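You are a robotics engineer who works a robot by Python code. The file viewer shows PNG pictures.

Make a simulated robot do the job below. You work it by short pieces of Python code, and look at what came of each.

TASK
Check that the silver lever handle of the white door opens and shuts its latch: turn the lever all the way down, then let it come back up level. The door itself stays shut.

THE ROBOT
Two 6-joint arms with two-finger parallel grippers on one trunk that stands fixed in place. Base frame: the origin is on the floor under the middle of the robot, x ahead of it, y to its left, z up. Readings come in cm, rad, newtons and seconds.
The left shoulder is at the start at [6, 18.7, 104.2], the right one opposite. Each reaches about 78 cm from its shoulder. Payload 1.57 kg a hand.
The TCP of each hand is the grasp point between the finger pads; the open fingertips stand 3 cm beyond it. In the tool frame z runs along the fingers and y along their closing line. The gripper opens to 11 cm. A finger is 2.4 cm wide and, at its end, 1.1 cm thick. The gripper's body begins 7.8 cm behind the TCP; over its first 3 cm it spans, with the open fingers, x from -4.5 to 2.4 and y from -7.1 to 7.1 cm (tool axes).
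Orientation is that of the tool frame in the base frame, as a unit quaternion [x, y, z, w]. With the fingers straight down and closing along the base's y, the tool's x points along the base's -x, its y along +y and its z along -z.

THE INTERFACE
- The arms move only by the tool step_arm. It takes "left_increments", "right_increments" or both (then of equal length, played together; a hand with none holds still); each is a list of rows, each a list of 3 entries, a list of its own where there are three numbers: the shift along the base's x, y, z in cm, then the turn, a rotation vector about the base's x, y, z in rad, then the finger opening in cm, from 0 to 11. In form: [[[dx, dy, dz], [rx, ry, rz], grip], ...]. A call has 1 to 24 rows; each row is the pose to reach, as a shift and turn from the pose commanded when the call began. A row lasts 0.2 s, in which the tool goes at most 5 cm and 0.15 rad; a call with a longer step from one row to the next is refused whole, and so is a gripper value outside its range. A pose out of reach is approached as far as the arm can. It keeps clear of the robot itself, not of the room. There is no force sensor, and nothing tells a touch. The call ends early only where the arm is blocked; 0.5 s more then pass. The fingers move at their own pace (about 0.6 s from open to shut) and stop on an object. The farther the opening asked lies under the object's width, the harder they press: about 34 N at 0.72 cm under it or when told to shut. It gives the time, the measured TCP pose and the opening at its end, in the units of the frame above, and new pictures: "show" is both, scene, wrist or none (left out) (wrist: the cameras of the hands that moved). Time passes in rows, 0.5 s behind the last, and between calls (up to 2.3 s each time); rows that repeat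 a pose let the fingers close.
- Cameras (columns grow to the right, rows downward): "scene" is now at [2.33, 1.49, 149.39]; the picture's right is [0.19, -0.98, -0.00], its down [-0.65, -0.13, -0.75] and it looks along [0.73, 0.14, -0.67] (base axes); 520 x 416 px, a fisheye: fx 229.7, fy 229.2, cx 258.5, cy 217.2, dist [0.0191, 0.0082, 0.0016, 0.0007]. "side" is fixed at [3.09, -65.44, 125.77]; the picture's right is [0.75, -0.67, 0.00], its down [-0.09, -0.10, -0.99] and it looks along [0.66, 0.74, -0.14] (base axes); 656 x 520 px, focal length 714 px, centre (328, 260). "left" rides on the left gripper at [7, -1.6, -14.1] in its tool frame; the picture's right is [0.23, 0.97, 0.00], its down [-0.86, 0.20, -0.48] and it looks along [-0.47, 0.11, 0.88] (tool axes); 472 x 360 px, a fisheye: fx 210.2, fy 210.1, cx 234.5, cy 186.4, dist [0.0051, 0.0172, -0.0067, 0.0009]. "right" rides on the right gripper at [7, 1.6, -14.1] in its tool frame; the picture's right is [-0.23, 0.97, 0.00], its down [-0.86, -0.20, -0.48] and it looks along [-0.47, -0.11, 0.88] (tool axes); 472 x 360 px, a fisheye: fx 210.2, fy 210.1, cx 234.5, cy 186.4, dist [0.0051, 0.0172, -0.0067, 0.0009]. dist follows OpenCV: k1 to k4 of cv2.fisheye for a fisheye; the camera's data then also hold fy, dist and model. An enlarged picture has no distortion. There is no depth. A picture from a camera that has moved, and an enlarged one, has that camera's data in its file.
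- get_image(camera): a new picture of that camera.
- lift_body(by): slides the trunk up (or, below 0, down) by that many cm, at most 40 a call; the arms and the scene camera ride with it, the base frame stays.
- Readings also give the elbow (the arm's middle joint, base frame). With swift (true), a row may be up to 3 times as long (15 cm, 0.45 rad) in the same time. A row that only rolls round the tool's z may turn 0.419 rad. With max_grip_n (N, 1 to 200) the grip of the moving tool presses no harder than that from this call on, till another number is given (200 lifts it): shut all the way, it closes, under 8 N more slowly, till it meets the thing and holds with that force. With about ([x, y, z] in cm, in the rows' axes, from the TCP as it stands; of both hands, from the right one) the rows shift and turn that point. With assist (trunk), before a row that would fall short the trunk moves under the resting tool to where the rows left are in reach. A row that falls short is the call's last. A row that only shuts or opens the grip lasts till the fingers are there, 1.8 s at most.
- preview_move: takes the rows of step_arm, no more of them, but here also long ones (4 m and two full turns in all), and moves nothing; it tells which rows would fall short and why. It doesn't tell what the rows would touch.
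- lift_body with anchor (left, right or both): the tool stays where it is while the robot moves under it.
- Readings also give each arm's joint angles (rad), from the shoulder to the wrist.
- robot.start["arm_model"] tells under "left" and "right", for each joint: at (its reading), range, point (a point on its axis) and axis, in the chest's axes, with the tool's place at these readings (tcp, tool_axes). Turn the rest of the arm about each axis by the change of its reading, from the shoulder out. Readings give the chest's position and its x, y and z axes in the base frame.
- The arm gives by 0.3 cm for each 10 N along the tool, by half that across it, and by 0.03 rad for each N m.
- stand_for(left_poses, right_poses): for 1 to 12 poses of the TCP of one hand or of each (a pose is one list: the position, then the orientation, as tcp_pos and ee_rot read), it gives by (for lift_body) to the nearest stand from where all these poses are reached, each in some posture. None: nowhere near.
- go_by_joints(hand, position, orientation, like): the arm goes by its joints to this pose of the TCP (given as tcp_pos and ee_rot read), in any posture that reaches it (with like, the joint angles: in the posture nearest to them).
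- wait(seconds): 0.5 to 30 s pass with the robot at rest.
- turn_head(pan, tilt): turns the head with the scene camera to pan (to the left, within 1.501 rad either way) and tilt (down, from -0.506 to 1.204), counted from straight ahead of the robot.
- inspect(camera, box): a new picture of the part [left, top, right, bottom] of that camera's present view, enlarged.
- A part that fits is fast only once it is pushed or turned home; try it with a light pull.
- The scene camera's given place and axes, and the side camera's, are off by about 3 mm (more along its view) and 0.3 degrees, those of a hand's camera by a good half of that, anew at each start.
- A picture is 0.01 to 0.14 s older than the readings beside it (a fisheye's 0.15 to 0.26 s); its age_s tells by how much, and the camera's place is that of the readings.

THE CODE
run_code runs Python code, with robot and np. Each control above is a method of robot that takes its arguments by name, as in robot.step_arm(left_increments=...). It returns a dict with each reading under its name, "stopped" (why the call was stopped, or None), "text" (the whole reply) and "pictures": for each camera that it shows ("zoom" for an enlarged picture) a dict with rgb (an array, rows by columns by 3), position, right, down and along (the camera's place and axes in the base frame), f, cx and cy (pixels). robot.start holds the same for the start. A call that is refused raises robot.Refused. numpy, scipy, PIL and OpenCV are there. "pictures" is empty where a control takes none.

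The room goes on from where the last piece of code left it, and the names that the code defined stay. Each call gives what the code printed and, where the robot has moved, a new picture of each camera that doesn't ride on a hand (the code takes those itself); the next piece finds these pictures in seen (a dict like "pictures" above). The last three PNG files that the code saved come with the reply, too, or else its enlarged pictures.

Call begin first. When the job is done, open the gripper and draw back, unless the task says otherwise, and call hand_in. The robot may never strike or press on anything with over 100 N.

Request:
begin()

```text
The code runs in /workdir/runs/start0.
time: 0.0
left_tcp_pos: [34.42, -0.04, 118.91]
left_ee_rot: [0.001, 1.0, 0.001, 0.0]
left_grip_width: 11.0
left_joint angles: [-0.586, 0.33, 0.0, 0.822, 0.0, 1.991, 0.585]
left_elbow: [16.43, 12.07, 129.96]
right_tcp_pos: [33.65, -32.88, 115.65]
right_ee_rot: [0.001, 1.0, 0.0, 0.0]
right_grip_width: 11.01
right_joint angles: [0.469, 0.12, 0.0, 1.265, 0.0, 1.754, -0.468]
right_elbow: [12.04, -21.89, 132.13]
trunk travel left (down, up): [-57.0, 42.0]
chest position: [0.12, -0.07, 104.1]
chest axes: [[1.0, -0.0004, -0.0007], [0.0004, 1.0, 0.0008], [0.0007, -0.0008, 1.0]]
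head pan, tilt: [0.194, 0.73]
at 0 s; pictures: scene, side
```

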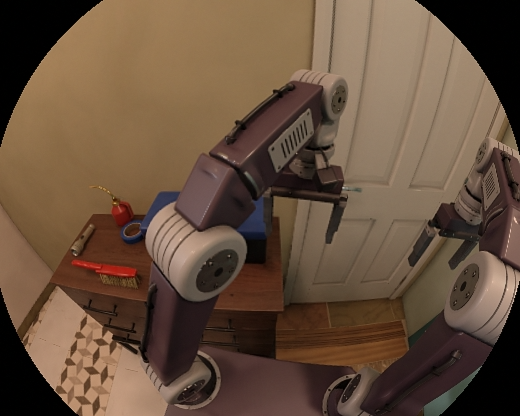

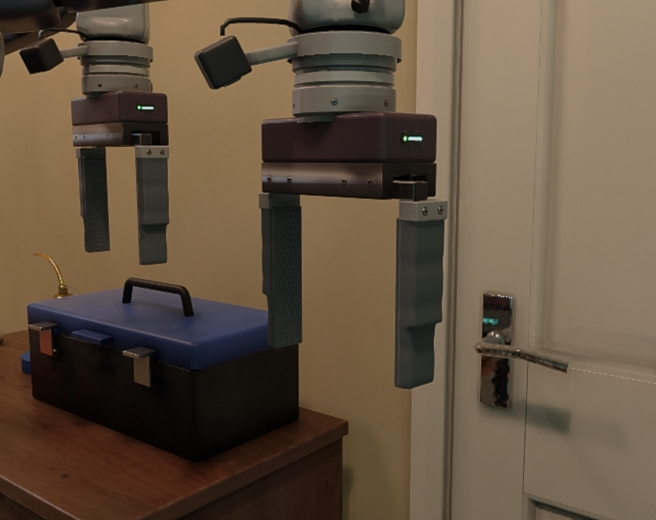

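```python
import json
from PIL import Image
print({k:v for k,v in robot.start.items() if k not in('pictures','text')})
for c,p in robot.start['pictures'].items(): print(c,{k:v for k,v in p.items() if k!='rgb'})
r=robot.inspect(camera='side',box=[450,270,600,430]); z1=r['pictures']['zoom']; print({k:v for k,v in z1.items() if k!='rgb'}, z1['rgb'].shape)
Image.fromarray(z1['rgb']).save('z1.png')
r=robot.inspect(camera='scene',box=[300,150,400,230]); z2=r['pictures']['zoom']; print({k:v for k,v in z2.items() if k!='rgb'}, z2['rgb'].shape)
Image.fromarray(z2['rgb']).save('z2.png')
r=robot.get_image(camera='right'); Image.fromarray(r['pictures']['right']['rgb']).save('r.png')
```

```text
{'stopped': None, 'time': 0.0, 'left_tcp_pos': [34.42, -0.04, 118.91], 'left_ee_rot': [0.001, 1.0, 0.001, 0.0], 'left_grip_width': 11.0, 'left_joint angles': [-0.586, 0.33, 0.0, 0.822, 0.0, 1.991, 0.585], 'left_elbow': [16.43, 12.07, 129.96], 'right_tcp_pos': [33.65, -32.88, 115.65], 'right_ee_rot': [0.001, 1.0, 0.0, 0.0], 'right_grip_width': 11.01, 'right_joint angles': [0.469, 0.12, 0.0, 1.265, 0.0, 1.754, -0.468], 'right_elbow': [12.04, -21.89, 132.13], 'trunk travel left (down, up)': [-57.0, 42.0], 'chest position': [0.12, -0.07, 104.1], 'chest axes': [[1.0, -0.0004, -0.0007], [0.0004, 1.0, 0.0008], [0.0007, -0.0008, 1.0]], 'head pan, tilt': [0.194, 0.73], 'arm_model': {'left': {'at': [-0.58573, 0.32987, 0.0, 0.82118, -0.00052, 1.9909, 0.58486], 'range': [[-2.25147, 2.25147], [-0.31416, 2.70526], [0.0, 0.0], [0.03491, 2.56563], [-2.86234, 2.86234], [-0.95993, 2.00713], [-3.00197, 3.00197]], 'point': [[5.94, 18.81, -9.98], [5.93, 18.82, 0.02], [8.24, 17.29, 8.13], [16.26, 11.98, 25.98], [21.24, 8.68, 32.31], [34.24, 0.06, 39.29], [34.24, 0.05, 32.29]], 'axis': [[-0.0007, 0.0008, 1.0], [0.5529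, 0.8333, -0.0003], [0.0, 0.0, 0.0], [0.5529, 0.8333, -0.0003], [-0.7607, 0.5045, -0.4084], [0.5527, 0.8334, 0.0002], [-0.0007, 0.0002, 1.0]], 'slides': [False, False, False, False, False, False, False], 'tcp': [34.25, 0.05, 14.99], 'tool_axes': [[-1.0, 0.0008, -0.0007], [0.0008, 1.0, -0.0002], [0.0007, -0.0002, -1.0]]}, 'right': {'at': [0.46862, 0.1213, 0.0, 1.26571, 0.0, 1.75458, -0.46827], 'range': [[-2.25147, 2.25147], [-0.31416, 2.70526], [0.0, 0.0], [0.03491, 2.56563], [-2.86234, 2.86234], [-0.95993, 2.00713], [-3.00197, 3.00197]], 'point': [[5.94, -18.66, -9.95], [5.93, -18.65, 0.05], [6.85, -19.11, 8.56], [11.95, -21.69, 28.01], [18.46, -24.98, 32.77], [33.45, -32.57, 35.91], [33.45, -32.57, 28.91]], 'axis': [[0.0007, -0.0008, -1.0], [0.4517, 0.8922, -0.0004], [0.0, 0.0, 0.0], [0.4517, 0.8922, -0.0004], [0.877, -0.444, 0.1837], [0.4517, 0.8922, -0.0005], [0.0007, -0.0009, -1.0]], 'slides': [False, False, False, False, False, False, False], 'tcp': [33.46, -32.59, 11.61], 'tool_axes': [[-1.0, 0.0005, -0.0007], [0.0005, 1.0, -0.0009], [0.0007, -0.0009, -1.0]]}}}
scene {'position': array([  2.33,   1.49, 149.39]), 'right': array([ 1.917e-01, -9.814e-01, -9.000e-04]), 'down': array([-0.6542, -0.1271, -0.7456]), 'along': array([ 0.7316,  0.1435, -0.6664]), 'f': 229.7, 'cx': 258.5, 'cy': 217.2, 'fy': 229.2, 'dist': array([0.0191, 0.0082, 0.0016, 0.0007]), 'model': 'fisheye', 'age_s': 0.181}
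right {'position': array([ 26.61, -31.2 , 129.73]), 'right': array([0.2302, 0.9731, 0.0013]), 'down': array([ 0.855 , -0.2029,  0.4772]), 'along': array([ 0.4647, -0.1087, -0.8787]), 'f': 210.2, 'cx': 234.5, 'cy': 186.4, 'fy': 210.1, 'dist': array([ 0.0051,  0.0172, -0.0067,  0.0009]), 'model': 'fisheye', 'age_s': 0.251}
left {'position': array([ 27.46,  -1.92, 133.18]), 'right': array([-0.2262,  0.9741,  0.0022]), 'down': array([0.8552, 0.1975, 0.4792]), 'along': array([ 0.4663,  0.1103, -0.8777]), 'f': 210.2, 'cx': 234.5, 'cy': 186.4, 'fy': 210.1, 'dist': array([ 0.0051,  0.0172, -0.0067,  0.0009]), 'model': 'fisheye', 'age_s': 0.22}
side {'position': array([  3.09, -65.44, 125.77]), 'right': array([ 0.7467, -0.6651,  0.    ]), 'down': array([-0.0918, -0.1031, -0.9904]), 'along': array([ 0.6587,  0.7396, -0.1381]), 'f': 714.3, 'cx': 328.0, 'cy': 260.0, 'age_s': 0.038}
{'position': array([  3.09, -65.44, 125.77]), 'right': array([ 0.7467, -0.6651,  0.    ]), 'down': array([-0.0918, -0.1031, -0.9904]), 'along': array([ 0.6587,  0.7396, -0.1381]), 'f': 2321.6, 'cx': -312.2, 'cy': -32.5, 'age_s': 0.038} (520, 656, 3)
{'position': array([  2.33,   1.49, 149.39]), 'right': array([ 1.917e-01, -9.814e-01, -9.000e-04]), 'down': array([-0.6542, -0.1271, -0.7456]), 'along': array([ 0.7316,  0.1435, -0.6664]), 'f': 963.1, 'cx': -176.1, 'cy': 394.9, 'age_s': 0.181} (520, 520, 3)
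at 0 s; pictures: z1.png, z2.png, r.png
```

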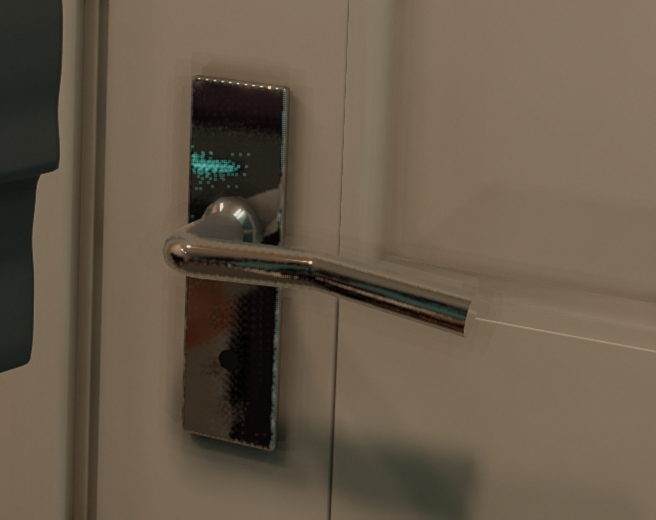

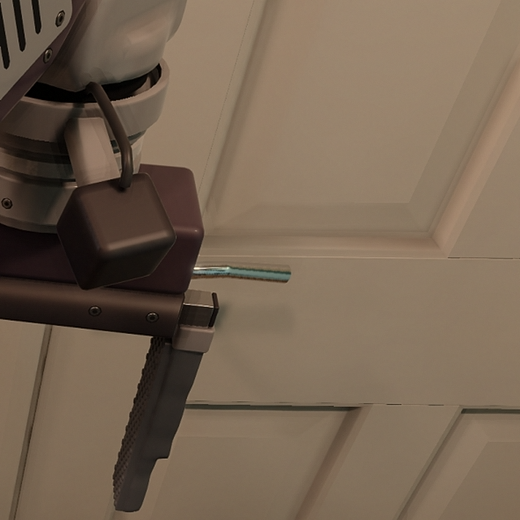

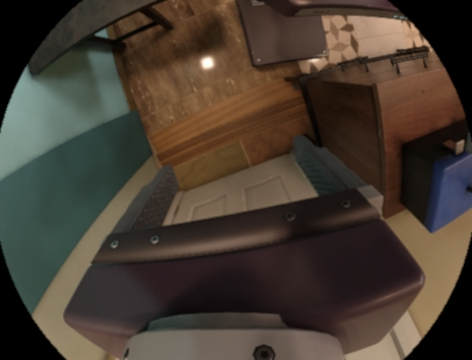

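```python
import cv2
from scipy.spatial.transform import Rotation as R
def ray(p,u,v):
    if p.get('model')=='fisheye':
        K=np.array([[p['f'],0,p['cx']],[0,p['fy'],p['cy']],[0,0,1.]])
        x,y=cv2.fisheye.undistortPoints(np.array([[[u,v]]],float),K,np.array(p['dist'],float))[0,0]
    else:
        x=(u-p['cx'])/p['f']; y=(v-p['cy'])/p['f']
    d=p['right']*x+p['down']*y+p['along']
    return np.array(p['position'],float), d/np.linalg.norm(d)
def tri(*rs):
    A=np.zeros((3,3));b=np.zeros(3)
    for o,d in rs:
        M=np.eye(3)-np.outer(d,d);A+=M;b+=M@o
    X=np.linalg.solve(A,b)
    return X,[round(float(np.linalg.norm(np.cross(X-o,d))),2) for o,d in rs]
def proj(p,X):
    d=np.array(X)-p['position']; c=np.array([d@p['right'],d@p['down'],d@p['along']])
    if p.get('model')=='fisheye':
        r=np.hypot(c[0],c[1]); th=np.arctan2(r,c[2]); k=p['dist']
        t=th*(1+k[0]*th**2+k[1]*th**4+k[2]*th**6+k[3]*th**8)
        return np.array([p['cx']+p['f']*t*c[0]/r,p['cy']+p['fy']*t*c[1]/r])
    return np.array([p['cx']+p['f']*c[0]/c[2],p['cy']+p['f']*c[1]/c[2]])
print(tri(ray(z1,468,318),ray(z2,291,274)))
print(tri(ray(z1,313,272),ray(z2,229,271)))
```

```text
(array([ 76.61405211, -24.42461559, 102.28544057]), [0.12, 0.12])
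(array([ 75.05122888, -19.02619099, 103.04744581]), [0.03, 0.03])
at 0 s; pictures: none, as the robot has not moved
```

```python
def lin(d,rv=(0,0,0),g=11,n=None,g0=None):
    d=np.array(d,float);rv=np.array(rv,float)
    if n is None: n=int(max(1,np.ceil(np.linalg.norm(d)/3.5),np.ceil(np.linalg.norm(rv)/0.12)))
    return [[(d*(i+1)/n).tolist(),(rv*(i+1)/n).tolist(),g] for i in range(n)]
rows=lin([-2,25,3])
print(robot.preview_move(left_increments=rows)['text'])
r=robot.step_arm(left_increments=rows); print(r['text'])
r=robot.turn_head(pan=-0.25,tilt=0.6); print(r['text'])
```

```text
every row is in reach
time: 2.3
left_tcp_pos: [32.36, 24.7, 121.88]
left_ee_rot: [0.001, 1.0, 0.0, 0.0]
left_grip_width: 11.0
left_joint angles: [0.225, 0.082, 0.0, 1.049, 0.0, 2.012, -0.227]
left_elbow: [11.56, 20.06, 132.37]
right_tcp_pos: [33.64, -32.75, 115.65]
right_ee_rot: [0.001, 1.0, 0.001, -0.001]
right_grip_width: 11.01
right_joint angles: [0.468, 0.122, 0.0, 1.264, 0.0, 1.756, -0.468]
right_elbow: [12.13, -21.73, 131.97]
left joints allow a turn about the tool's z of: [2.793, -3.142]
trunk travel left (down, up): [-57.0, 42.0]
chest position: [0.1, -0.04, 104.1]
chest axes: [[1.0, 0.0, -0.0005], [0.0, 1.0, 0.0004], [0.0005, -0.0004, 1.0]]
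head pan, tilt: [0.194, 0.73]
time: 3.6
left_tcp_pos: [32.38, 24.73, 121.87]
left_ee_rot: [0.001, 1.0, 0.001, -0.001]
left_grip_width: 11.0
left_joint angles: [0.223, 0.082, 0.0, 1.047, -0.002, 2.012, -0.227]
left_elbow: [11.56, 20.06, 132.37]
right_tcp_pos: [33.64, -32.73, 115.66]
right_ee_rot: [0.001, 1.0, 0.0, -0.001]
right_grip_width: 11.01
right_joint angles: [0.468, 0.122, 0.0, 1.264, 0.0, 1.756, -0.468]
right_elbow: [12.13, -21.73, 131.97]
trunk travel left (down, up): [-57.0, 42.0]
chest position: [0.06, -0.04, 104.06]
chest axes: [[1.0, 0.0, -0.0005], [0.0, 1.0, 0.0002], [0.0005, -0.0002, 1.0]]
head pan, tilt: [-0.25, 0.6]
at 4 s; pictures: scene, side
```

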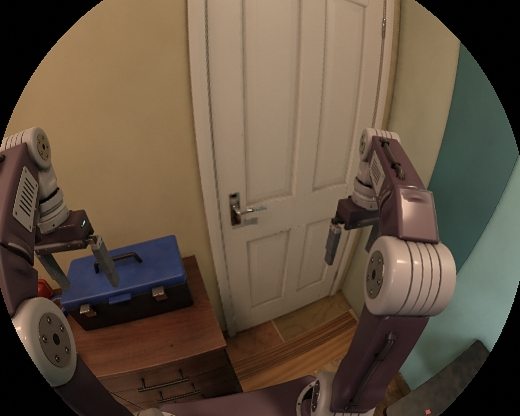

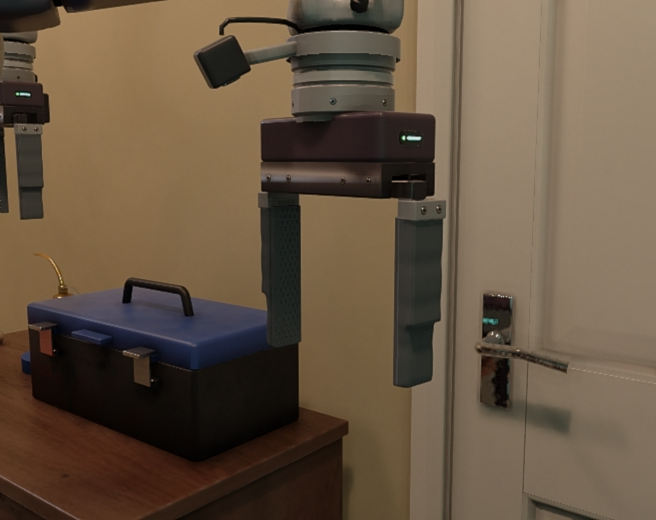

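```python
r=robot.inspect(camera='scene',box=[215,180,280,245]); z2=r['pictures']['zoom']; Image.fromarray(z2['rgb']).save('z2.png')
r=robot.inspect(camera='side',box=[460,280,590,420]); z1=r['pictures']['zoom']; Image.fromarray(z1['rgb']).save('z1.png')
r=robot.inspect(camera='scene',box=[190,150,380,350]); z3=r['pictures']['zoom']; Image.fromarray(z3['rgb']).save('z3.png')
```

```text
at 4 s; pictures: z2.png, z1.png, z3.png
```

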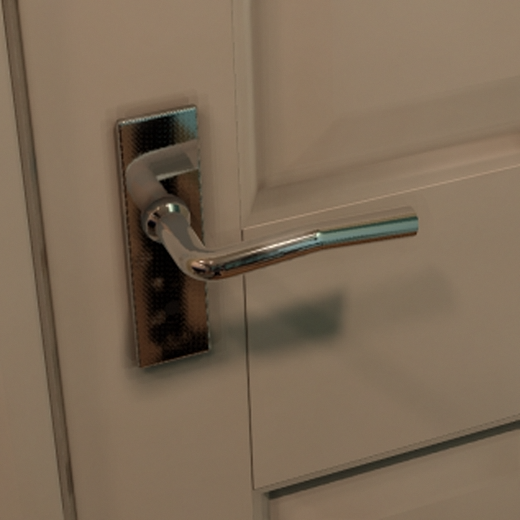

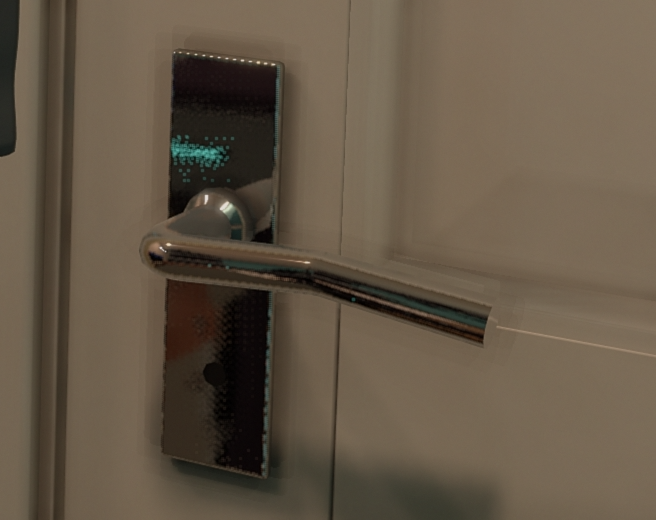

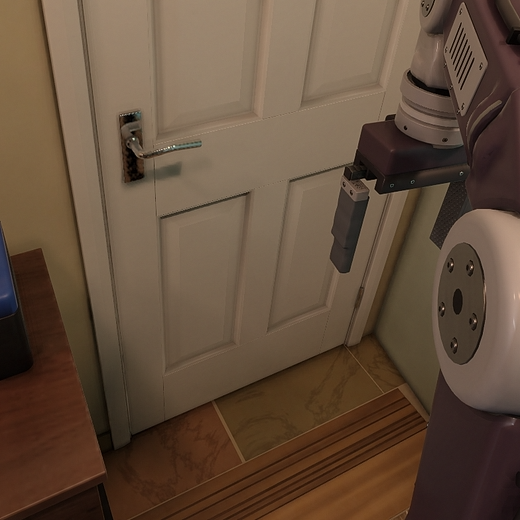

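```python
pts={'TL':((174,51),(118,122)),'TR':((280,64),(195,106)),'BL':((163,453),(139,368)),'BR':((265,477),(210,350)),
'elbow':((157,251),(198,265)),'bend':((310,275),(319,241)),'tip':((488,327),(416,221)),'rose':((217,219),(166,219))}
P={}
for k,(a,b) in pts.items():
    P[k],e=tri(ray(z1,*a),ray(z2,*b)); print(k,P[k].round(2),e)
def onz(p,u,v,z):
    o,d=ray(p,u,v); return o+d*(z-o[2])/d[2]
a=onz(z3,132,435,0.5);b=onz(z3,344,344,0.5); print(a,b,np.degrees(np.arctan2(*(b-a)[[0,1]]*[1,-1])))
# horizontal lines on door
for (p,uv1,uv2) in [(z3,(160,218),(251,191)),(z3,(160,218),(357,165)),(z2,(243,231),(519,165)),(z1,(497,327),(655,355))]:
    n=np.cross(ray(p,*uv1)[1],ray(p,*uv2)[1]); h=np.cross(n,[0,0,1]); h/=np.linalg.norm(h); print(h)
```

```text
TL [ 79.35 -10.34 108.46] [0.06, 0.06]
TR [ 80.04 -14.22 108.46] [0.07, 0.07]
BL [ 79.32 -10.38  93.75] [0.1, 0.1]
BR [ 79.91 -14.3   93.78] [0.08, 0.08]
elbow [ 74.87 -13.14 102.6 ] [0.04, 0.04]
bend [ 74.79 -19.14 103.04] [0.02, 0.02]
tip [ 76.39 -24.53 102.28] [0.07, 0.07]
rose [ 79.32 -12.35 102.73] [0.12, 0.12]
[79.69034131 -6.36517553  0.5       ] [ 92.30192386 -83.47416137   0.5       ] 9.288784508401882
[-0.18003873  0.98365952  0.        ]
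[-0.14399321  0.98957868  0.        ]
[-0.17755885  0.98411018  0.        ]
[-0.18207893  0.98328392  0.        ]
at 4 s; pictures: none, as the robot has not moved
```

```python
from scipy.optimize import least_squares
am=robot.start['arm_model']['right']
def fk(q,chest=np.array([0.06,-0.04,104.06])):
    Rm=np.eye(3);tv=np.zeros(3);pp=[]
    for i in range(7):
        a=np.array(am['axis'][i]);p=np.array(am['point'][i]);pp.append(Rm@p+tv+chest)
        if np.linalg.norm(a)<.5: continue
        Ri=R.from_rotvec(a/np.linalg.norm(a)*(q[i]-am['at'][i])).as_matrix()
        tv=Rm@(p-Ri@p)+tv;Rm=Rm@Ri
    return Rm@np.array(am['tcp'])+tv+chest, Rm@np.array(am['tool_axes']).T, pp
def ik(p,Rm,q0,dz=0):
    def f(x):
        q=np.insert(x,2,0);a,b,_=fk(q,np.array([0.06,-0.04,104.06+dz]))
        return np.r_[a-p,20*R.from_matrix(b@Rm.T).as_rotvec()]
    s=least_squares(f,np.delete(q0,2));return np.insert(s.x,2,0),s.cost
ang=np.radians(9.5)
n=np.array([np.cos(ang),np.sin(ang),0]);t=np.array([np.sin(ang),-np.cos(ang),0]);up=np.array([0,0,1.])
piv=np.array([79.66,-12.31,102.7])
G=piv-5.6*n+8.3*t
print(G)
RA=np.column_stack([-t,up,n]);RB=np.column_stack([t,-up,n])
print(np.linalg.det(RA),np.linalg.det(RB))
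for dz in (0,-6):
  for nm,Rg,r7 in(('A',RA,1.5),('B',RB,-1.5)):
    q=np.array([0,0.8,0,1.3,0,-0.6,r7])
    for back,th in((14,0),(10,0),(6,0),(0,0),(0,30),(0,60)):
        Rr=R.from_rotvec(n*np.radians(th)).as_matrix()
        q,c=ik(piv+Rr@(G-piv)-back*n,Rr@Rg,q,dz);print(dz,nm,back,th,q.round(2),round(c,3))
```

```text
[ 75.50669576 -21.42043709 102.7       ]
1.0 1.0
0 A 14 0 [ 0.28  0.66  0.    2.08 -0.48 -1.21  1.75] 0.0
0 A 10 0 [ 0.23  0.73  0.    1.9  -0.45 -1.11  1.78] 0.0
0 A 6 0 [ 0.19  0.82  0.    1.71 -0.43 -1.    1.82] 0.0
0 A 0 0 [ 0.15  0.97  0.    1.36 -0.44 -0.81  1.89] 0.0
0 A 0 30 [ 0.12  1.06  0.    1.36 -0.38 -0.88  2.34] 0.0
0 A 0 60 [ 0.06  1.12  0.    1.38 -0.28 -0.94  2.78] 0.0
0 B 14 0 [ 0.28  0.66  0.    2.08 -0.48 -1.21 -1.39] 0.0
0 B 10 0 [ 0.23  0.73  0.    1.9  -0.45 -1.11 -1.36] 0.0
0 B 6 0 [ 0.19  0.82  0.    1.71 -0.43 -1.   -1.33] 0.0
0 B 0 0 [ 0.15  0.97  0.    1.36 -0.44 -0.81 -1.25] 0.0
0 B 0 30 [ 0.12  1.06  0.    1.36 -0.38 -0.88 -0.8 ] 0.0
0 B 0 60 [ 0.06  1.12  0.    1.38 -0.28 -0.94 -0.36] 0.0
-6 A 14 0 [ 0.28  0.49  0.    2.07 -0.52 -1.05  1.85] 0.0
-6 A 10 0 [ 0.23  0.58  0.    1.89 -0.49 -0.96  1.87] 0.0
-6 A 6 0 [ 0.19  0.67  0.    1.69 -0.48 -0.86  1.9 ] 0.0
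-6 A 0 0 [ 0.15  0.85  0.    1.34 -0.51 -0.68  1.98] 0.0
-6 A 0 30 [ 0.12  0.92  0.    1.38 -0.42 -0.77  2.4 ] 0.0
-6 A 0 60 [ 0.06  0.97  0.    1.43 -0.3  -0.84  2.82] 0.0
-6 B 14 0 [ 0.28  0.49  0.    2.07 -0.52 -1.05 -1.29] 0.0
-6 B 10 0 [ 0.23  0.58  0.    1.89 -0.49 -0.96 -1.27] 0.0
-6 B 6 0 [ 0.19  0.67  0.    1.69 -0.48 -0.86 -1.24] 0.0
-6 B 0 0 [ 0.15  0.85  0.    1.34 -0.51 -0.68 -1.16] 0.0
-6 B 0 30 [ 0.12  0.92  0.    1.38 -0.42 -0.77 -0.74] 0.0
-6 B 0 60 [ 0.06  0.97  0.    1.43 -0.3  -0.84 -0.32] 0.0
at 4 s; pictures: none, as the robot has not moved
```

```python
sc=robot.get_image(camera='scene')['pictures']['scene']; sd=robot.get_image(camera='side')['pictures']['side']
sc0=sc; sd0=sd
c,e=tri(ray(sc,194,256),ray(sd,348,423));print('dresser back right',c,e)
print('front right',onz(sc,226,346,c[2]), 'front left',onz(sc,100,376,c[2]))
print('handle',tri(ray(sc,131,253),ray(sd,184,289)),tri(ray(sc,96,263),ray(sd,129,281)))
print('lid front right',tri(ray(sc,186,275),ray(sd,196,352)))
rows=lin([6,0,14],[0,-0.6,0])
print(robot.preview_move(left_increments=rows)['text'])
```

```text
dresser back right [71.09960762  6.76512005 87.9687622 ] [0.19, 0.19]
front right [ 3.10787879e+01 -4.21857256e-02  8.79687622e+01] front left [25.04406993 38.25438758 87.9687622 ]
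handle (array([ 54.54557646,  23.32216823, 107.5375983 ]), [0.05, 0.05]) (array([ 51.75296524,  34.62463466, 107.64489777]), [0.04, 0.04])
lid front right (array([ 46.77078341,   7.20871079, 103.13824438]), [0.17, 0.17])
left hand would fall short: row 1, 2, 3, 4, 5 (row 1: joint 5 at its end (1 is at the shoulder); short by 1.3 cm and 0.035 rad; the last pose is in reach with the trunk moved by 10.0 cm; with assist the robot looks for a place from which the rows are in reach)
at 4 s; pictures: scene, side
```

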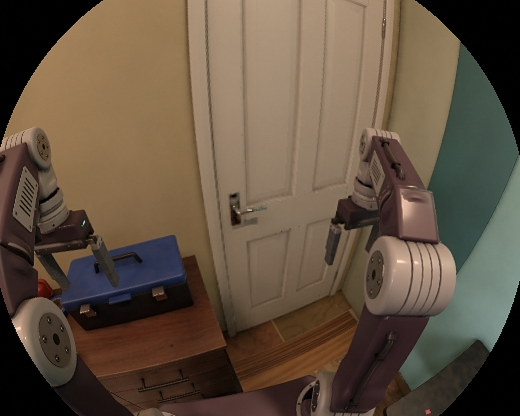

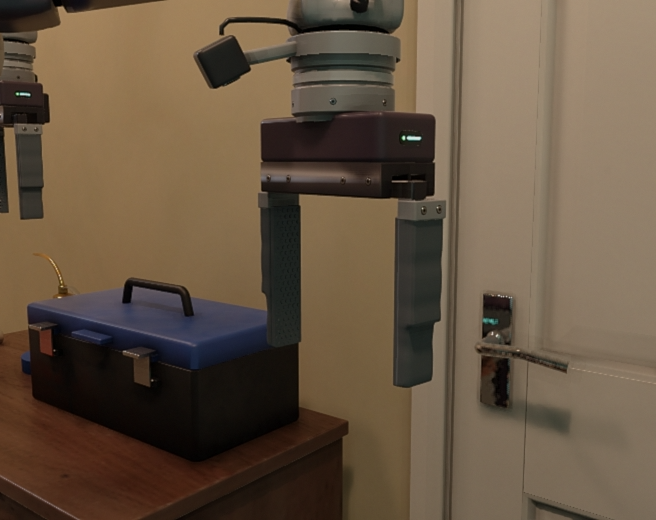

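```python
rows=[]
for i in range(1,9):
    a=0.95*i/8
    rows.append([[24.3*np.sin(a),0,24.3*(1-np.cos(a))],[0,-a,0],11])
pv=robot.preview_move(left_increments=rows)['text'];print(pv)
if pv.startswith('every'):
    r=robot.step_arm(left_increments=rows); print(r['left_tcp_pos'])
    r=robot.lift_body(by=-12); print(r['text'])
```

```text
every row is in reach
[52.09, 24.95, 132.12]
time: 7.7
left_tcp_pos: [52.05, 24.93, 120.14]
left_ee_rot: [0.0, 0.889, -0.001, 0.458]
left_grip_width: 11.0
left_joint angles: [0.237, 0.086, 0.0, 1.033, 0.216, 1.093, -0.239]
left_elbow: [11.66, 20.32, 120.13]
right_tcp_pos: [33.6, -32.77, 103.77]
right_ee_rot: [0.001, 1.0, 0.0, -0.001]
right_grip_width: 11.01
right_joint angles: [0.469, 0.124, 0.0, 1.26, 0.0, 1.758, -0.468]
right_elbow: [12.49, -22.03, 120.15]
trunk travel left (down, up): [-45.0, 54.0]
chest position: [0.12, 0.02, 92.03]
chest axes: [[1.0, 0.0, -0.0006], [0.0, 1.0, 0.0002], [0.0006, -0.0002, 1.0]]
head pan, tilt: [-0.25, 0.6]
at 8 s; pictures: scene, side
```

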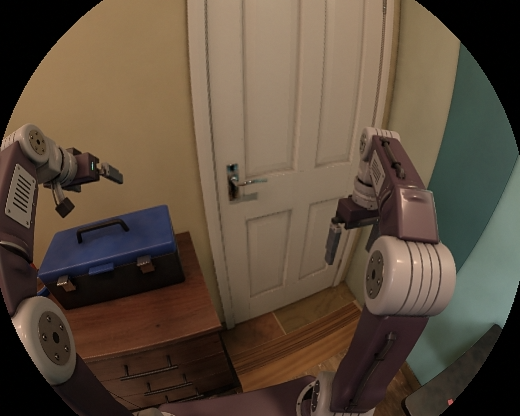

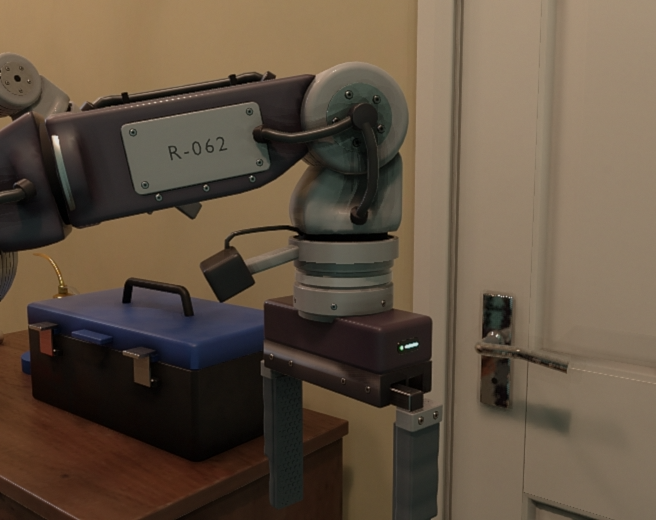

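```python
q0=np.array(r['right_joint angles'])
pre=G-11*n
q1,c=ik(pre,RB,np.array([0.2,0.5,0,1.8,-0.5,-0.8,-1.2]),-12);print(q1.round(2),c)
ch=np.array(r['chest position'])
mx=0
for s in np.linspace(0,1,9):
    p,Rm,_=fk(q0+(q1-q0)*s,ch);print(p.round(1),Rm[:,2].round(2)); mx=max(mx,p[0])
if mx<67:
    r=robot.go_by_joints(hand='right',position=pre.tolist(),orientation=R.from_matrix(RB).as_quat().tolist(),like=q1.tolist());print(r['text'])
    w1=robot.get_image(camera='right')['pictures']['right'];Image.fromarray(w1['rgb']).resize((944,720),Image.LANCZOS).save('r.png')
```

```text
[ 0.24  0.42  0.    1.87 -0.58 -0.81 -1.15] 2.401241094648335e-28
[ 33.6 -32.6 103.7] [ 0. -0. -1.]
[ 39.4 -36.3 101.2] [ 0.16 -0.15 -0.98]
[ 45.  -39.1  99.8] [ 0.32 -0.28 -0.91]
[ 50.5 -40.6  99.2] [ 0.49 -0.36 -0.8 ]
[ 55.6 -40.4  99.3] [ 0.65 -0.38 -0.66]
[ 60.  -38.3  99.9] [ 0.8  -0.33 -0.5 ]
[ 63.3 -34.4 100.7] [ 0.92 -0.21 -0.33]
[ 65.  -29.2 101.6] [ 0.99 -0.04 -0.17]
[ 64.7 -23.2 102.7] [ 0.99  0.17 -0.  ]
time: 11.8
left_tcp_pos: [52.21, 25.05, 120.01]
left_ee_rot: [0.0, 0.889, -0.001, 0.458]
left_grip_width: 11.0
left_joint angles: [0.237, 0.086, 0.0, 1.033, 0.216, 1.093, -0.239]
left_elbow: [11.66, 20.32, 120.13]
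right_tcp_pos: [64.64, -23.3, 102.73]
right_ee_rot: [0.54, -0.46, 0.455, -0.539]
right_grip_width: 11.01
right_joint angles: [0.241, 0.414, 0.0, 1.881, -0.576, -0.808, -1.147]
right_elbow: [19.99, -22.21, 116.98]
trunk travel left (down, up): [-45.0, 54.0]
chest position: [0.17, 0.04, 92.03]
chest axes: [[1.0, 0.0, -0.0011], [0.0, 1.0, 0.0001], [0.0011, -0.0001, 1.0]]
head pan, tilt: [-0.25, 0.6]
at 12 s; pictures: scene, side, r.png
```

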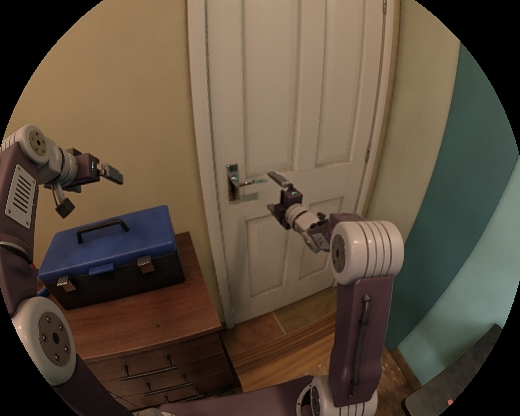

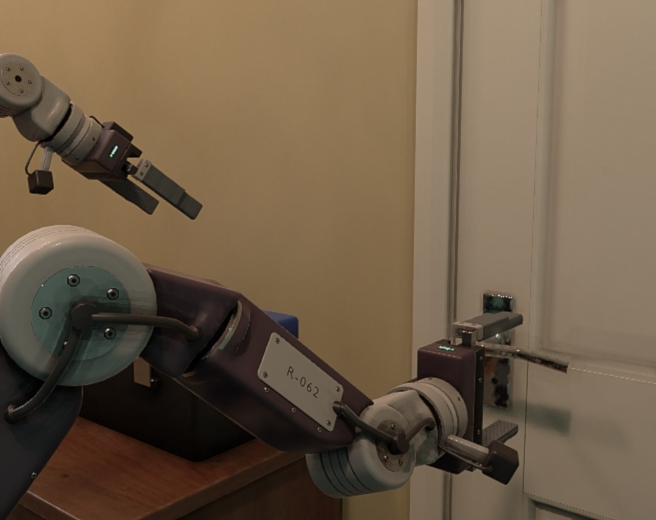

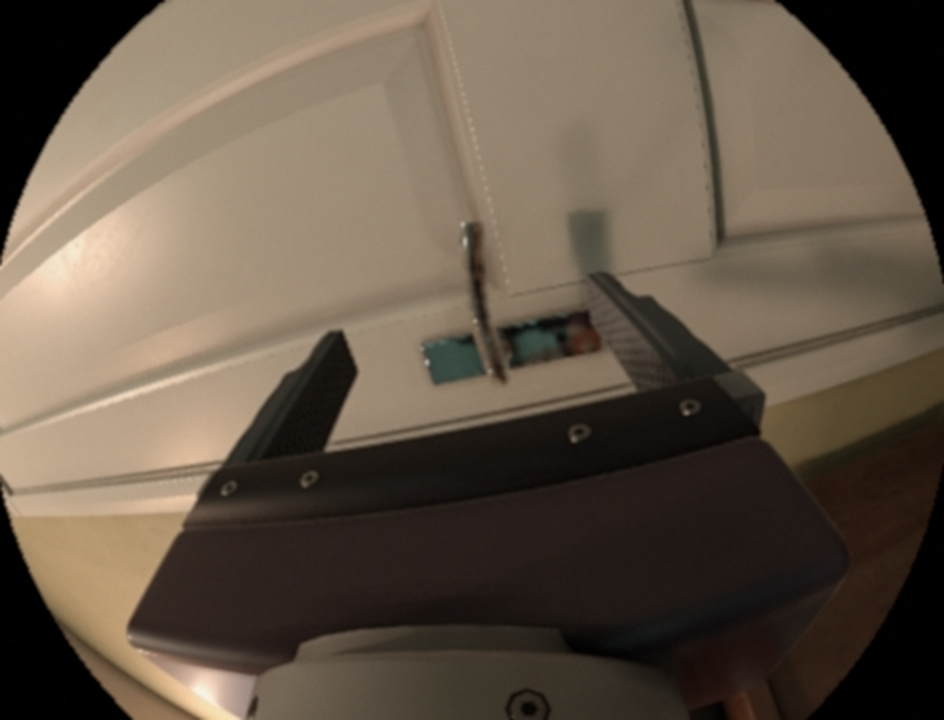

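```python
from PIL import ImageDraw
z4=robot.inspect(camera='right',box=[195,95,315,215])['pictures']['zoom']
def mark(p,pts,name,s=1):
    im=Image.fromarray(p['rgb']);im=im.resize((im.width*s,im.height*s),Image.LANCZOS);d=ImageDraw.Draw(im)
    for k,X in pts.items():
        u,v=(proj(p,X)+.5)*s;d.ellipse([u-2,v-2,u+2,v+2],outline='red');d.text((u+4,v),k,fill='yellow')
    im.save(name)
mark(z4,P,'z4.png',2);print(z4['rgb'].shape)
z5=robot.inspect(camera='scene',box=[215,150,280,215])['pictures']['zoom'];mark(z5,P,'z5.png',2)
```

```text
(472, 472, 3)
at 12 s; pictures: z4.png, z5.png
```

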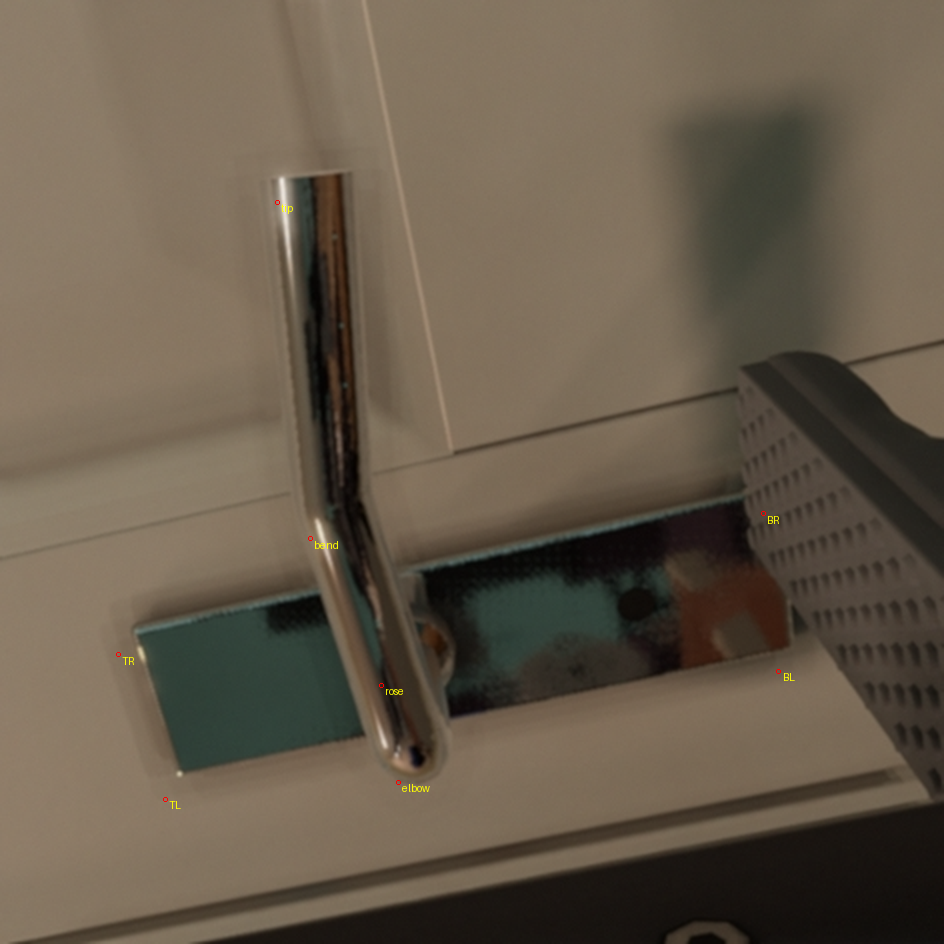

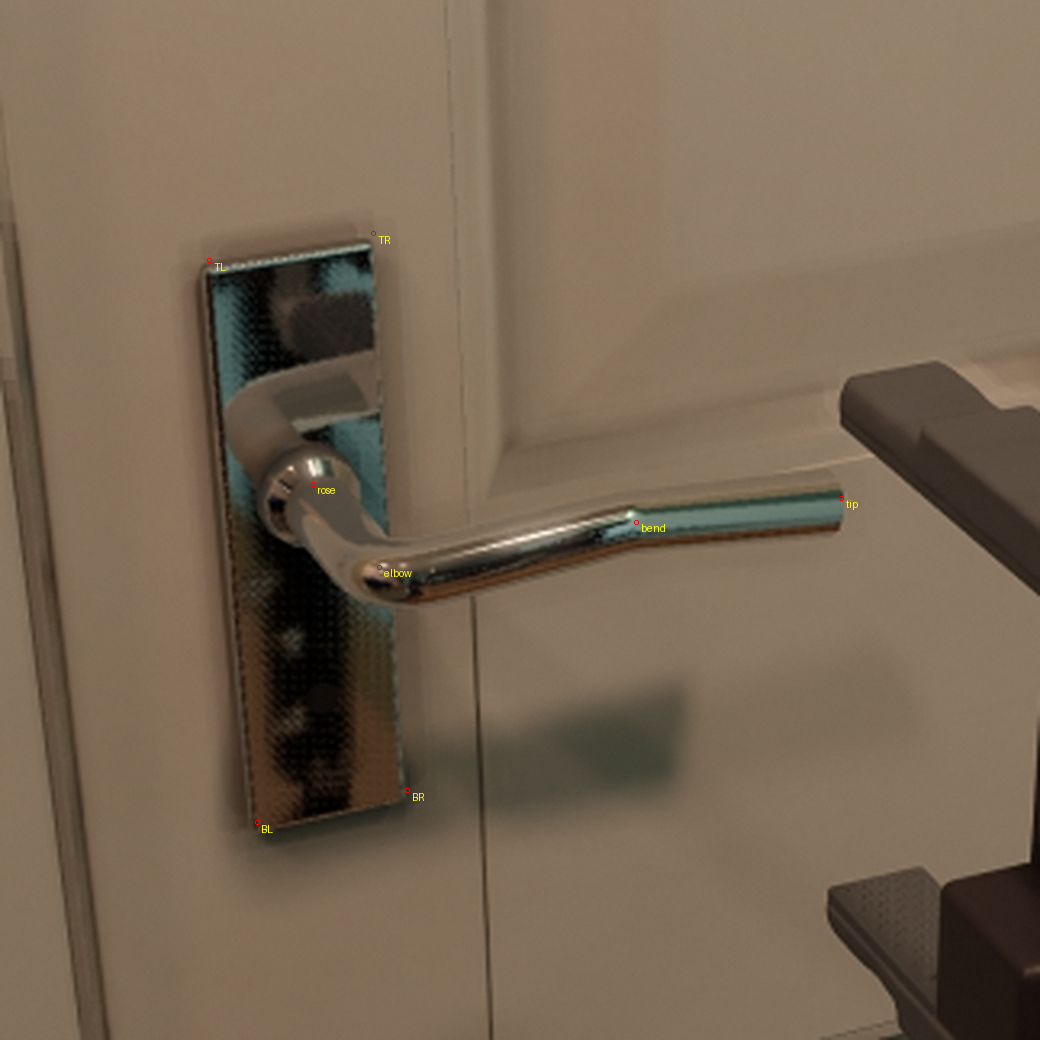

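```python
def triw(rs,w):
    A=np.zeros((3,3));b=np.zeros(3)
    for (o,d),k in zip(rs,w):
        M=(np.eye(3)-np.outer(d,d))*k;A+=M;b+=M@o
    X=np.linalg.solve(A,b)
    return X,[round(float(np.linalg.norm(np.cross(X-o,d))),2) for o,d in rs]
h={'TL':(181,772),'TR':(138,633),'BL':(790,645),'elbow':(413,748),'bend':(335,510),'tip':(311,176)}
s5={'TL':(208,270),'TR':(371,245),'BL':(256,831),'elbow':(380,573),'bend':(636,528),'tip':(840,506)}
Q={}
for k in h:
    rs=[ray(z1,*pts[k][0]),ray(z2,*pts[k][1]),ray(z5,*(np.array(s5[k])/2-.5)),ray(z4,*(np.array(h[k])/2-.5))]
    Q[k],e=triw(rs,[1,.5,.5,5]);print(k,Q[k].round(2),e,(Q[k]-P[k]).round(2))
Rt=R.from_quat(r['right_ee_rot']).as_matrix();T=np.array(r['right_tcp_pos'])
F={f'{i}{j}':T+Rt@np.array([1.2*i,5.5*j,3]) for i in(-1,1) for j in(-1,1)}
z6=robot.inspect(camera='right',box=[140,100,330,220])['pictures']['zoom'];mark(z6,F,'z6.png',2)
mark(z5,F,'z5.png',2)
z7=robot.inspect(camera='side',box=[440,290,590,460])['pictures']['zoom'];mark(z7,F,'z7.png',2)
```

```text
TL [ 80.16 -10.32 108.1 ] [0.51, 0.15, 0.17, 0.09] [ 0.81  0.02 -0.36]
TR [ 80.75 -14.18 108.07] [0.45, 0.15, 0.15, 0.07] [ 0.7   0.05 -0.38]
BL [ 80.05 -10.4   93.3 ] [0.5, 0.16, 0.18, 0.09] [ 0.72 -0.02 -0.45]
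elbow [ 75.64 -13.19 102.21] [0.54, 0.15, 0.14, 0.1] [ 0.78 -0.05 -0.39]
bend [ 75.45 -19.17 102.59] [0.48, 0.12, 0.1, 0.08] [ 0.65 -0.03 -0.45]
tip [ 77.01 -24.57 101.75] [0.49, 0.26, 0.12, 0.1] [ 0.61 -0.04 -0.54]
at 12 s; pictures: z6.png, z5.png, z7.png
```

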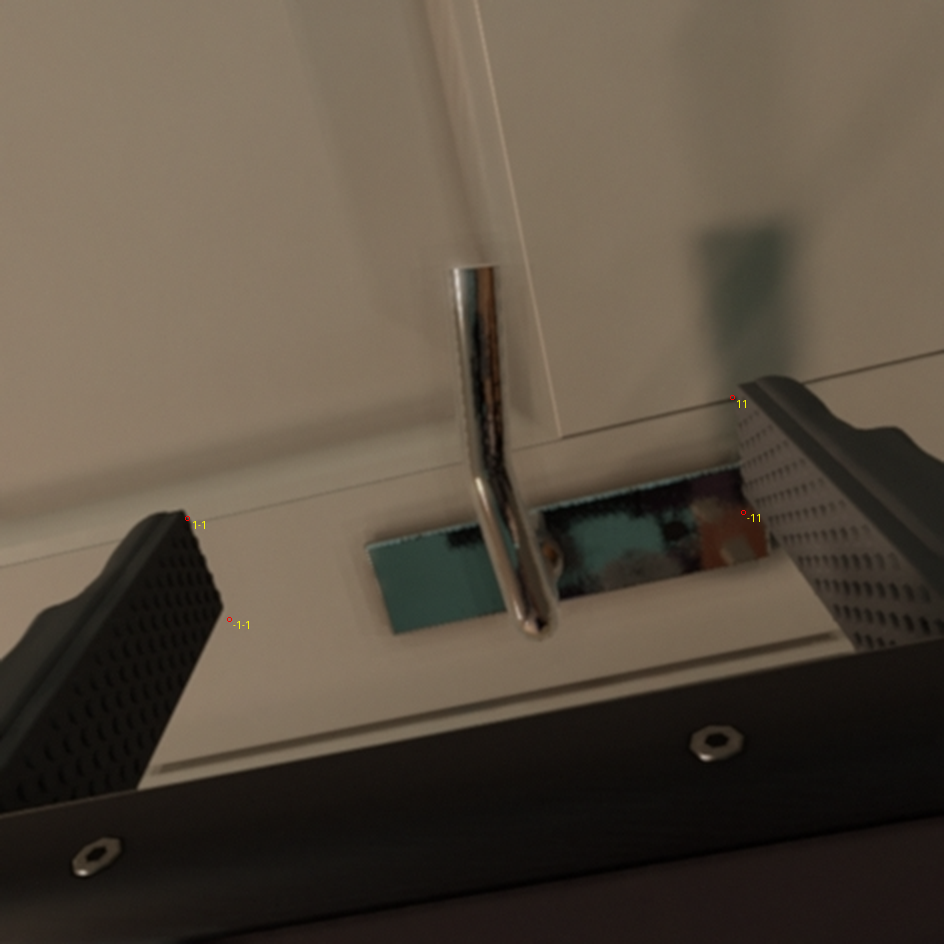

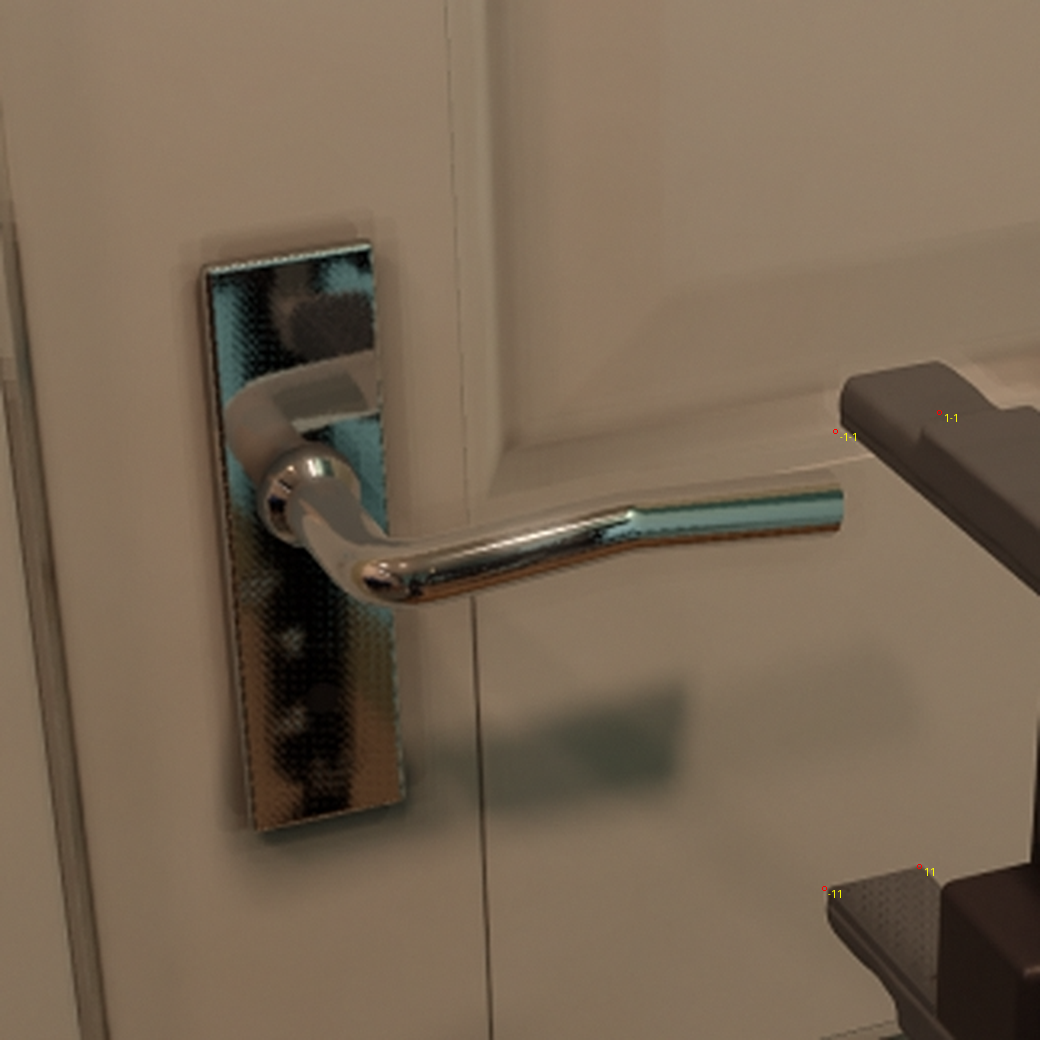

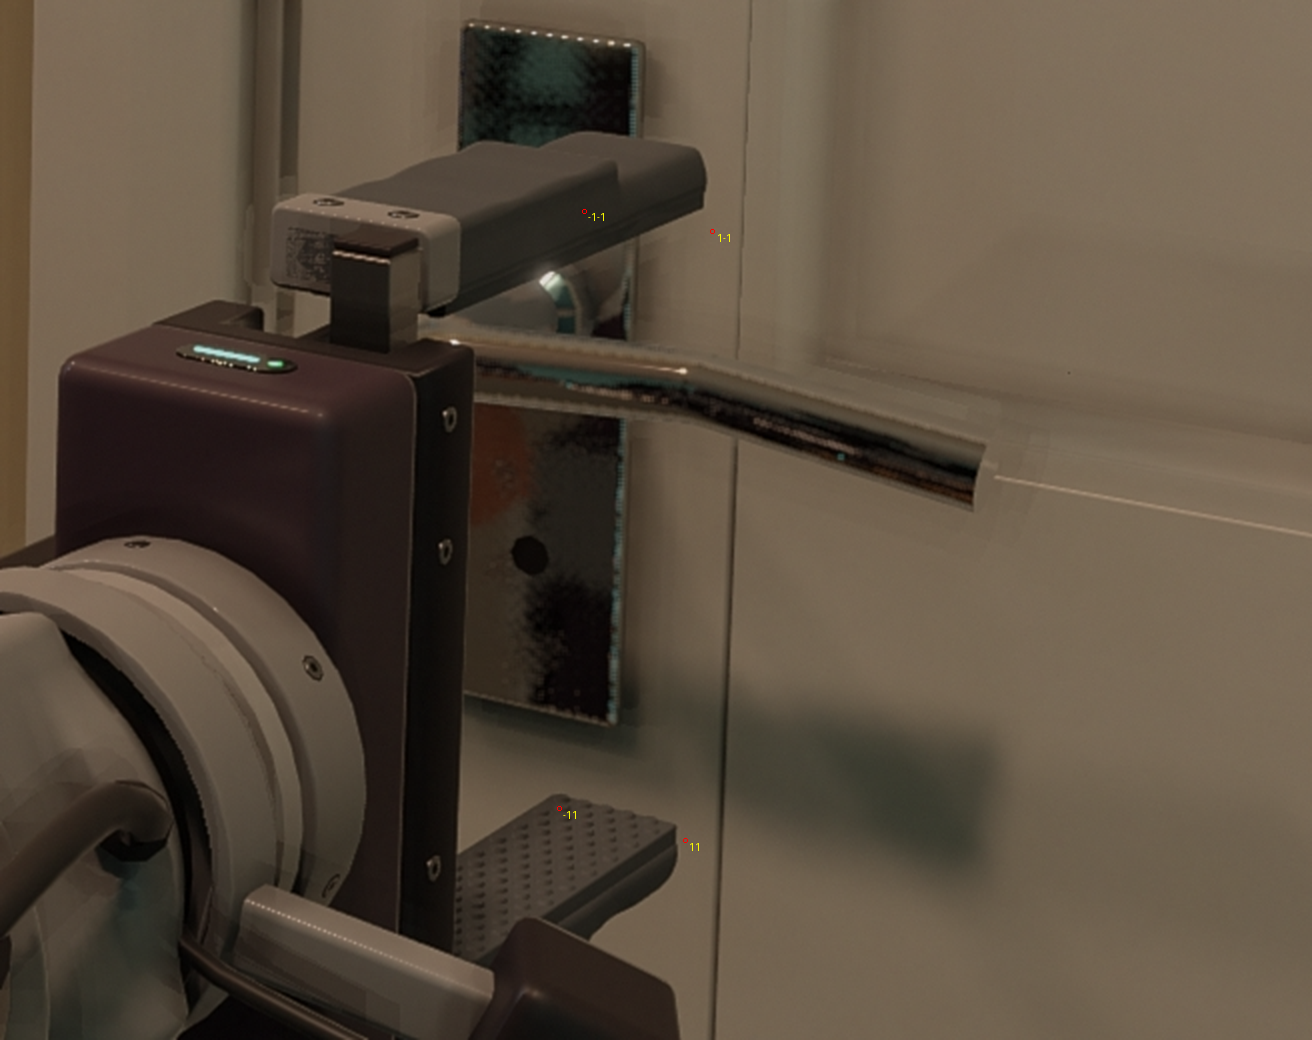

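```python
piv=np.array([80.1,-12.15,102.25])
bend=np.array([75.2,-19.0,102.62]);tip=np.array([76.8,-24.4,101.8])
G=bend+(tip-bend)*0.47
print(G,(G-piv)@t,(G-piv)@n)
G=G-0.4*n   # lever a little towards the finger ends
RG=R.from_rotvec(n*np.radians(8.3)).as_matrix()@RB
cmdP=pre.copy();cmdR=RB.copy()
def goto(p,Rm,g,nrows=None,**kw):
    global cmdP,cmdR
    rows=lin(p-cmdP,R.from_matrix(Rm@cmdR.T).as_rotvec(),g,nrows)
    r=robot.step_arm(right_increments=rows,**kw)
    cmdP=p.copy();cmdR=Rm.copy();rep(r);return r
def rep(r):
    e=np.array(r['right_tcp_pos'])-cmdP;er=(R.from_quat(r['right_ee_rot'])*R.from_matrix(cmdR).inv()).as_rotvec()
    print('t',r['time'],'stop',r['stopped'],'tcp',r['right_tcp_pos'],'err tool',(cmdR.T@e).round(2),'rot',(cmdR.T@er).round(3),'grip',r['right_grip_width'])
r=goto(G-5*n,RG,5,6)
z4=robot.inspect(camera='right',box=[150,80,330,240])['pictures']['zoom'];mark(z4,{'piv':piv,'bend':bend,'tip':tip,'G':G},'z4.png',2)
```

```text
[ 75.952  -21.538  102.2346] 8.574631758121438 -5.6405795989964735
t 13.4 stop None tcp [70.62, -22.54, 102.22] err tool [ 0.11 -0.   -0.02] rot [ 0.001 -0.004 -0.001] grip 5.01
at 13 s; pictures: scene, side, z4.png
```

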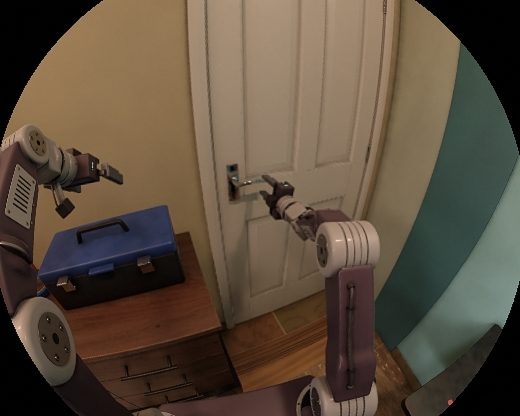

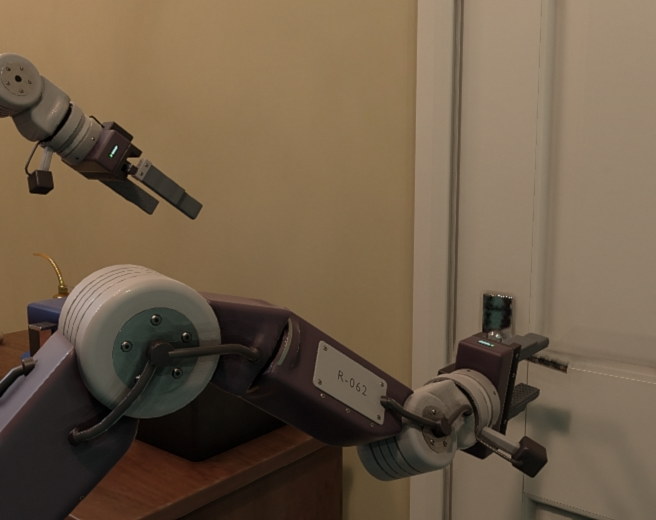

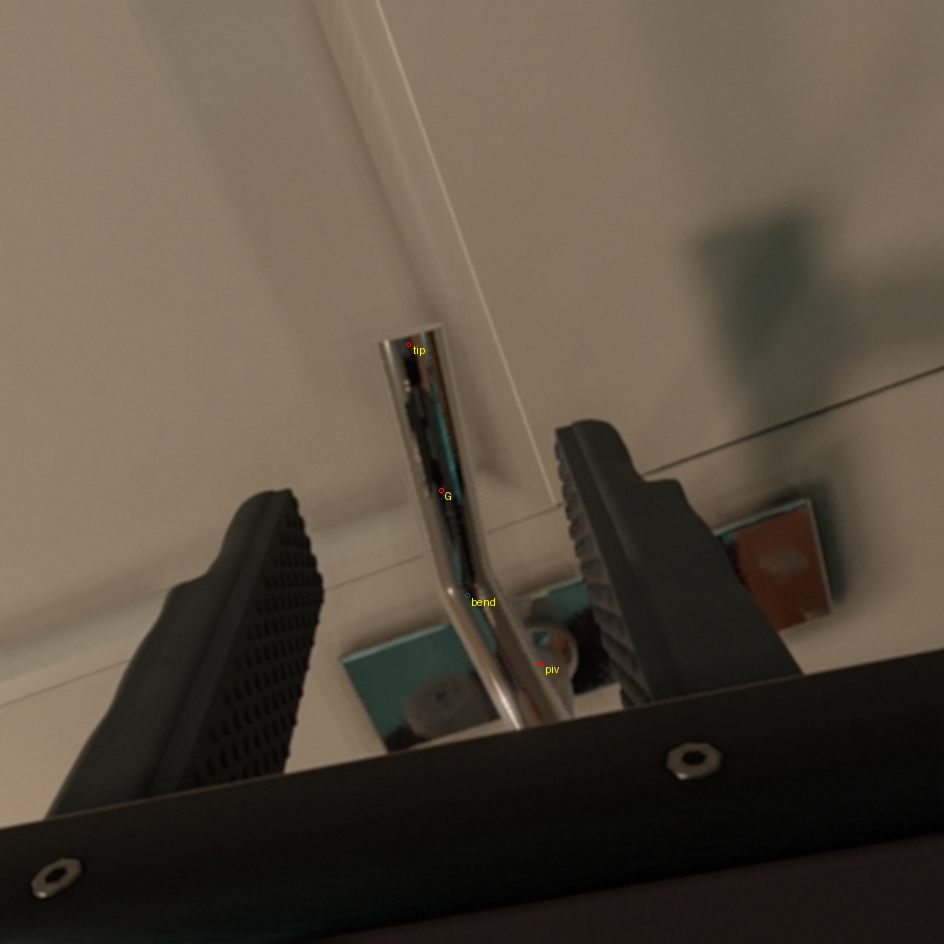

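```python
r=goto(G,RG,5,5)
def look(tag=''):
    a=robot.inspect(camera='right',box=[130,60,350,240])['pictures']['zoom'];Image.fromarray(a['rgb']).save('h.png')
    b=robot.inspect(camera='scene',box=[210,150,290,230])['pictures']['zoom'];Image.fromarray(b['rgb']).resize((780,780),Image.LANCZOS).save('s.png')
    c=robot.inspect(camera='side',box=[440,280,600,450])['pictures']['zoom'];Image.fromarray(c['rgb']).save('d.png')
    return a,b,c
L0=look()
```

```text
t 14.9 stop None tcp [75.46, -21.72, 102.21] err tool [ 0.1   0.01 -0.12] rot [ 0.001 -0.004 -0.001] grip 5.01
at 15 s; pictures: scene, side, h.png, s.png, d.png
```

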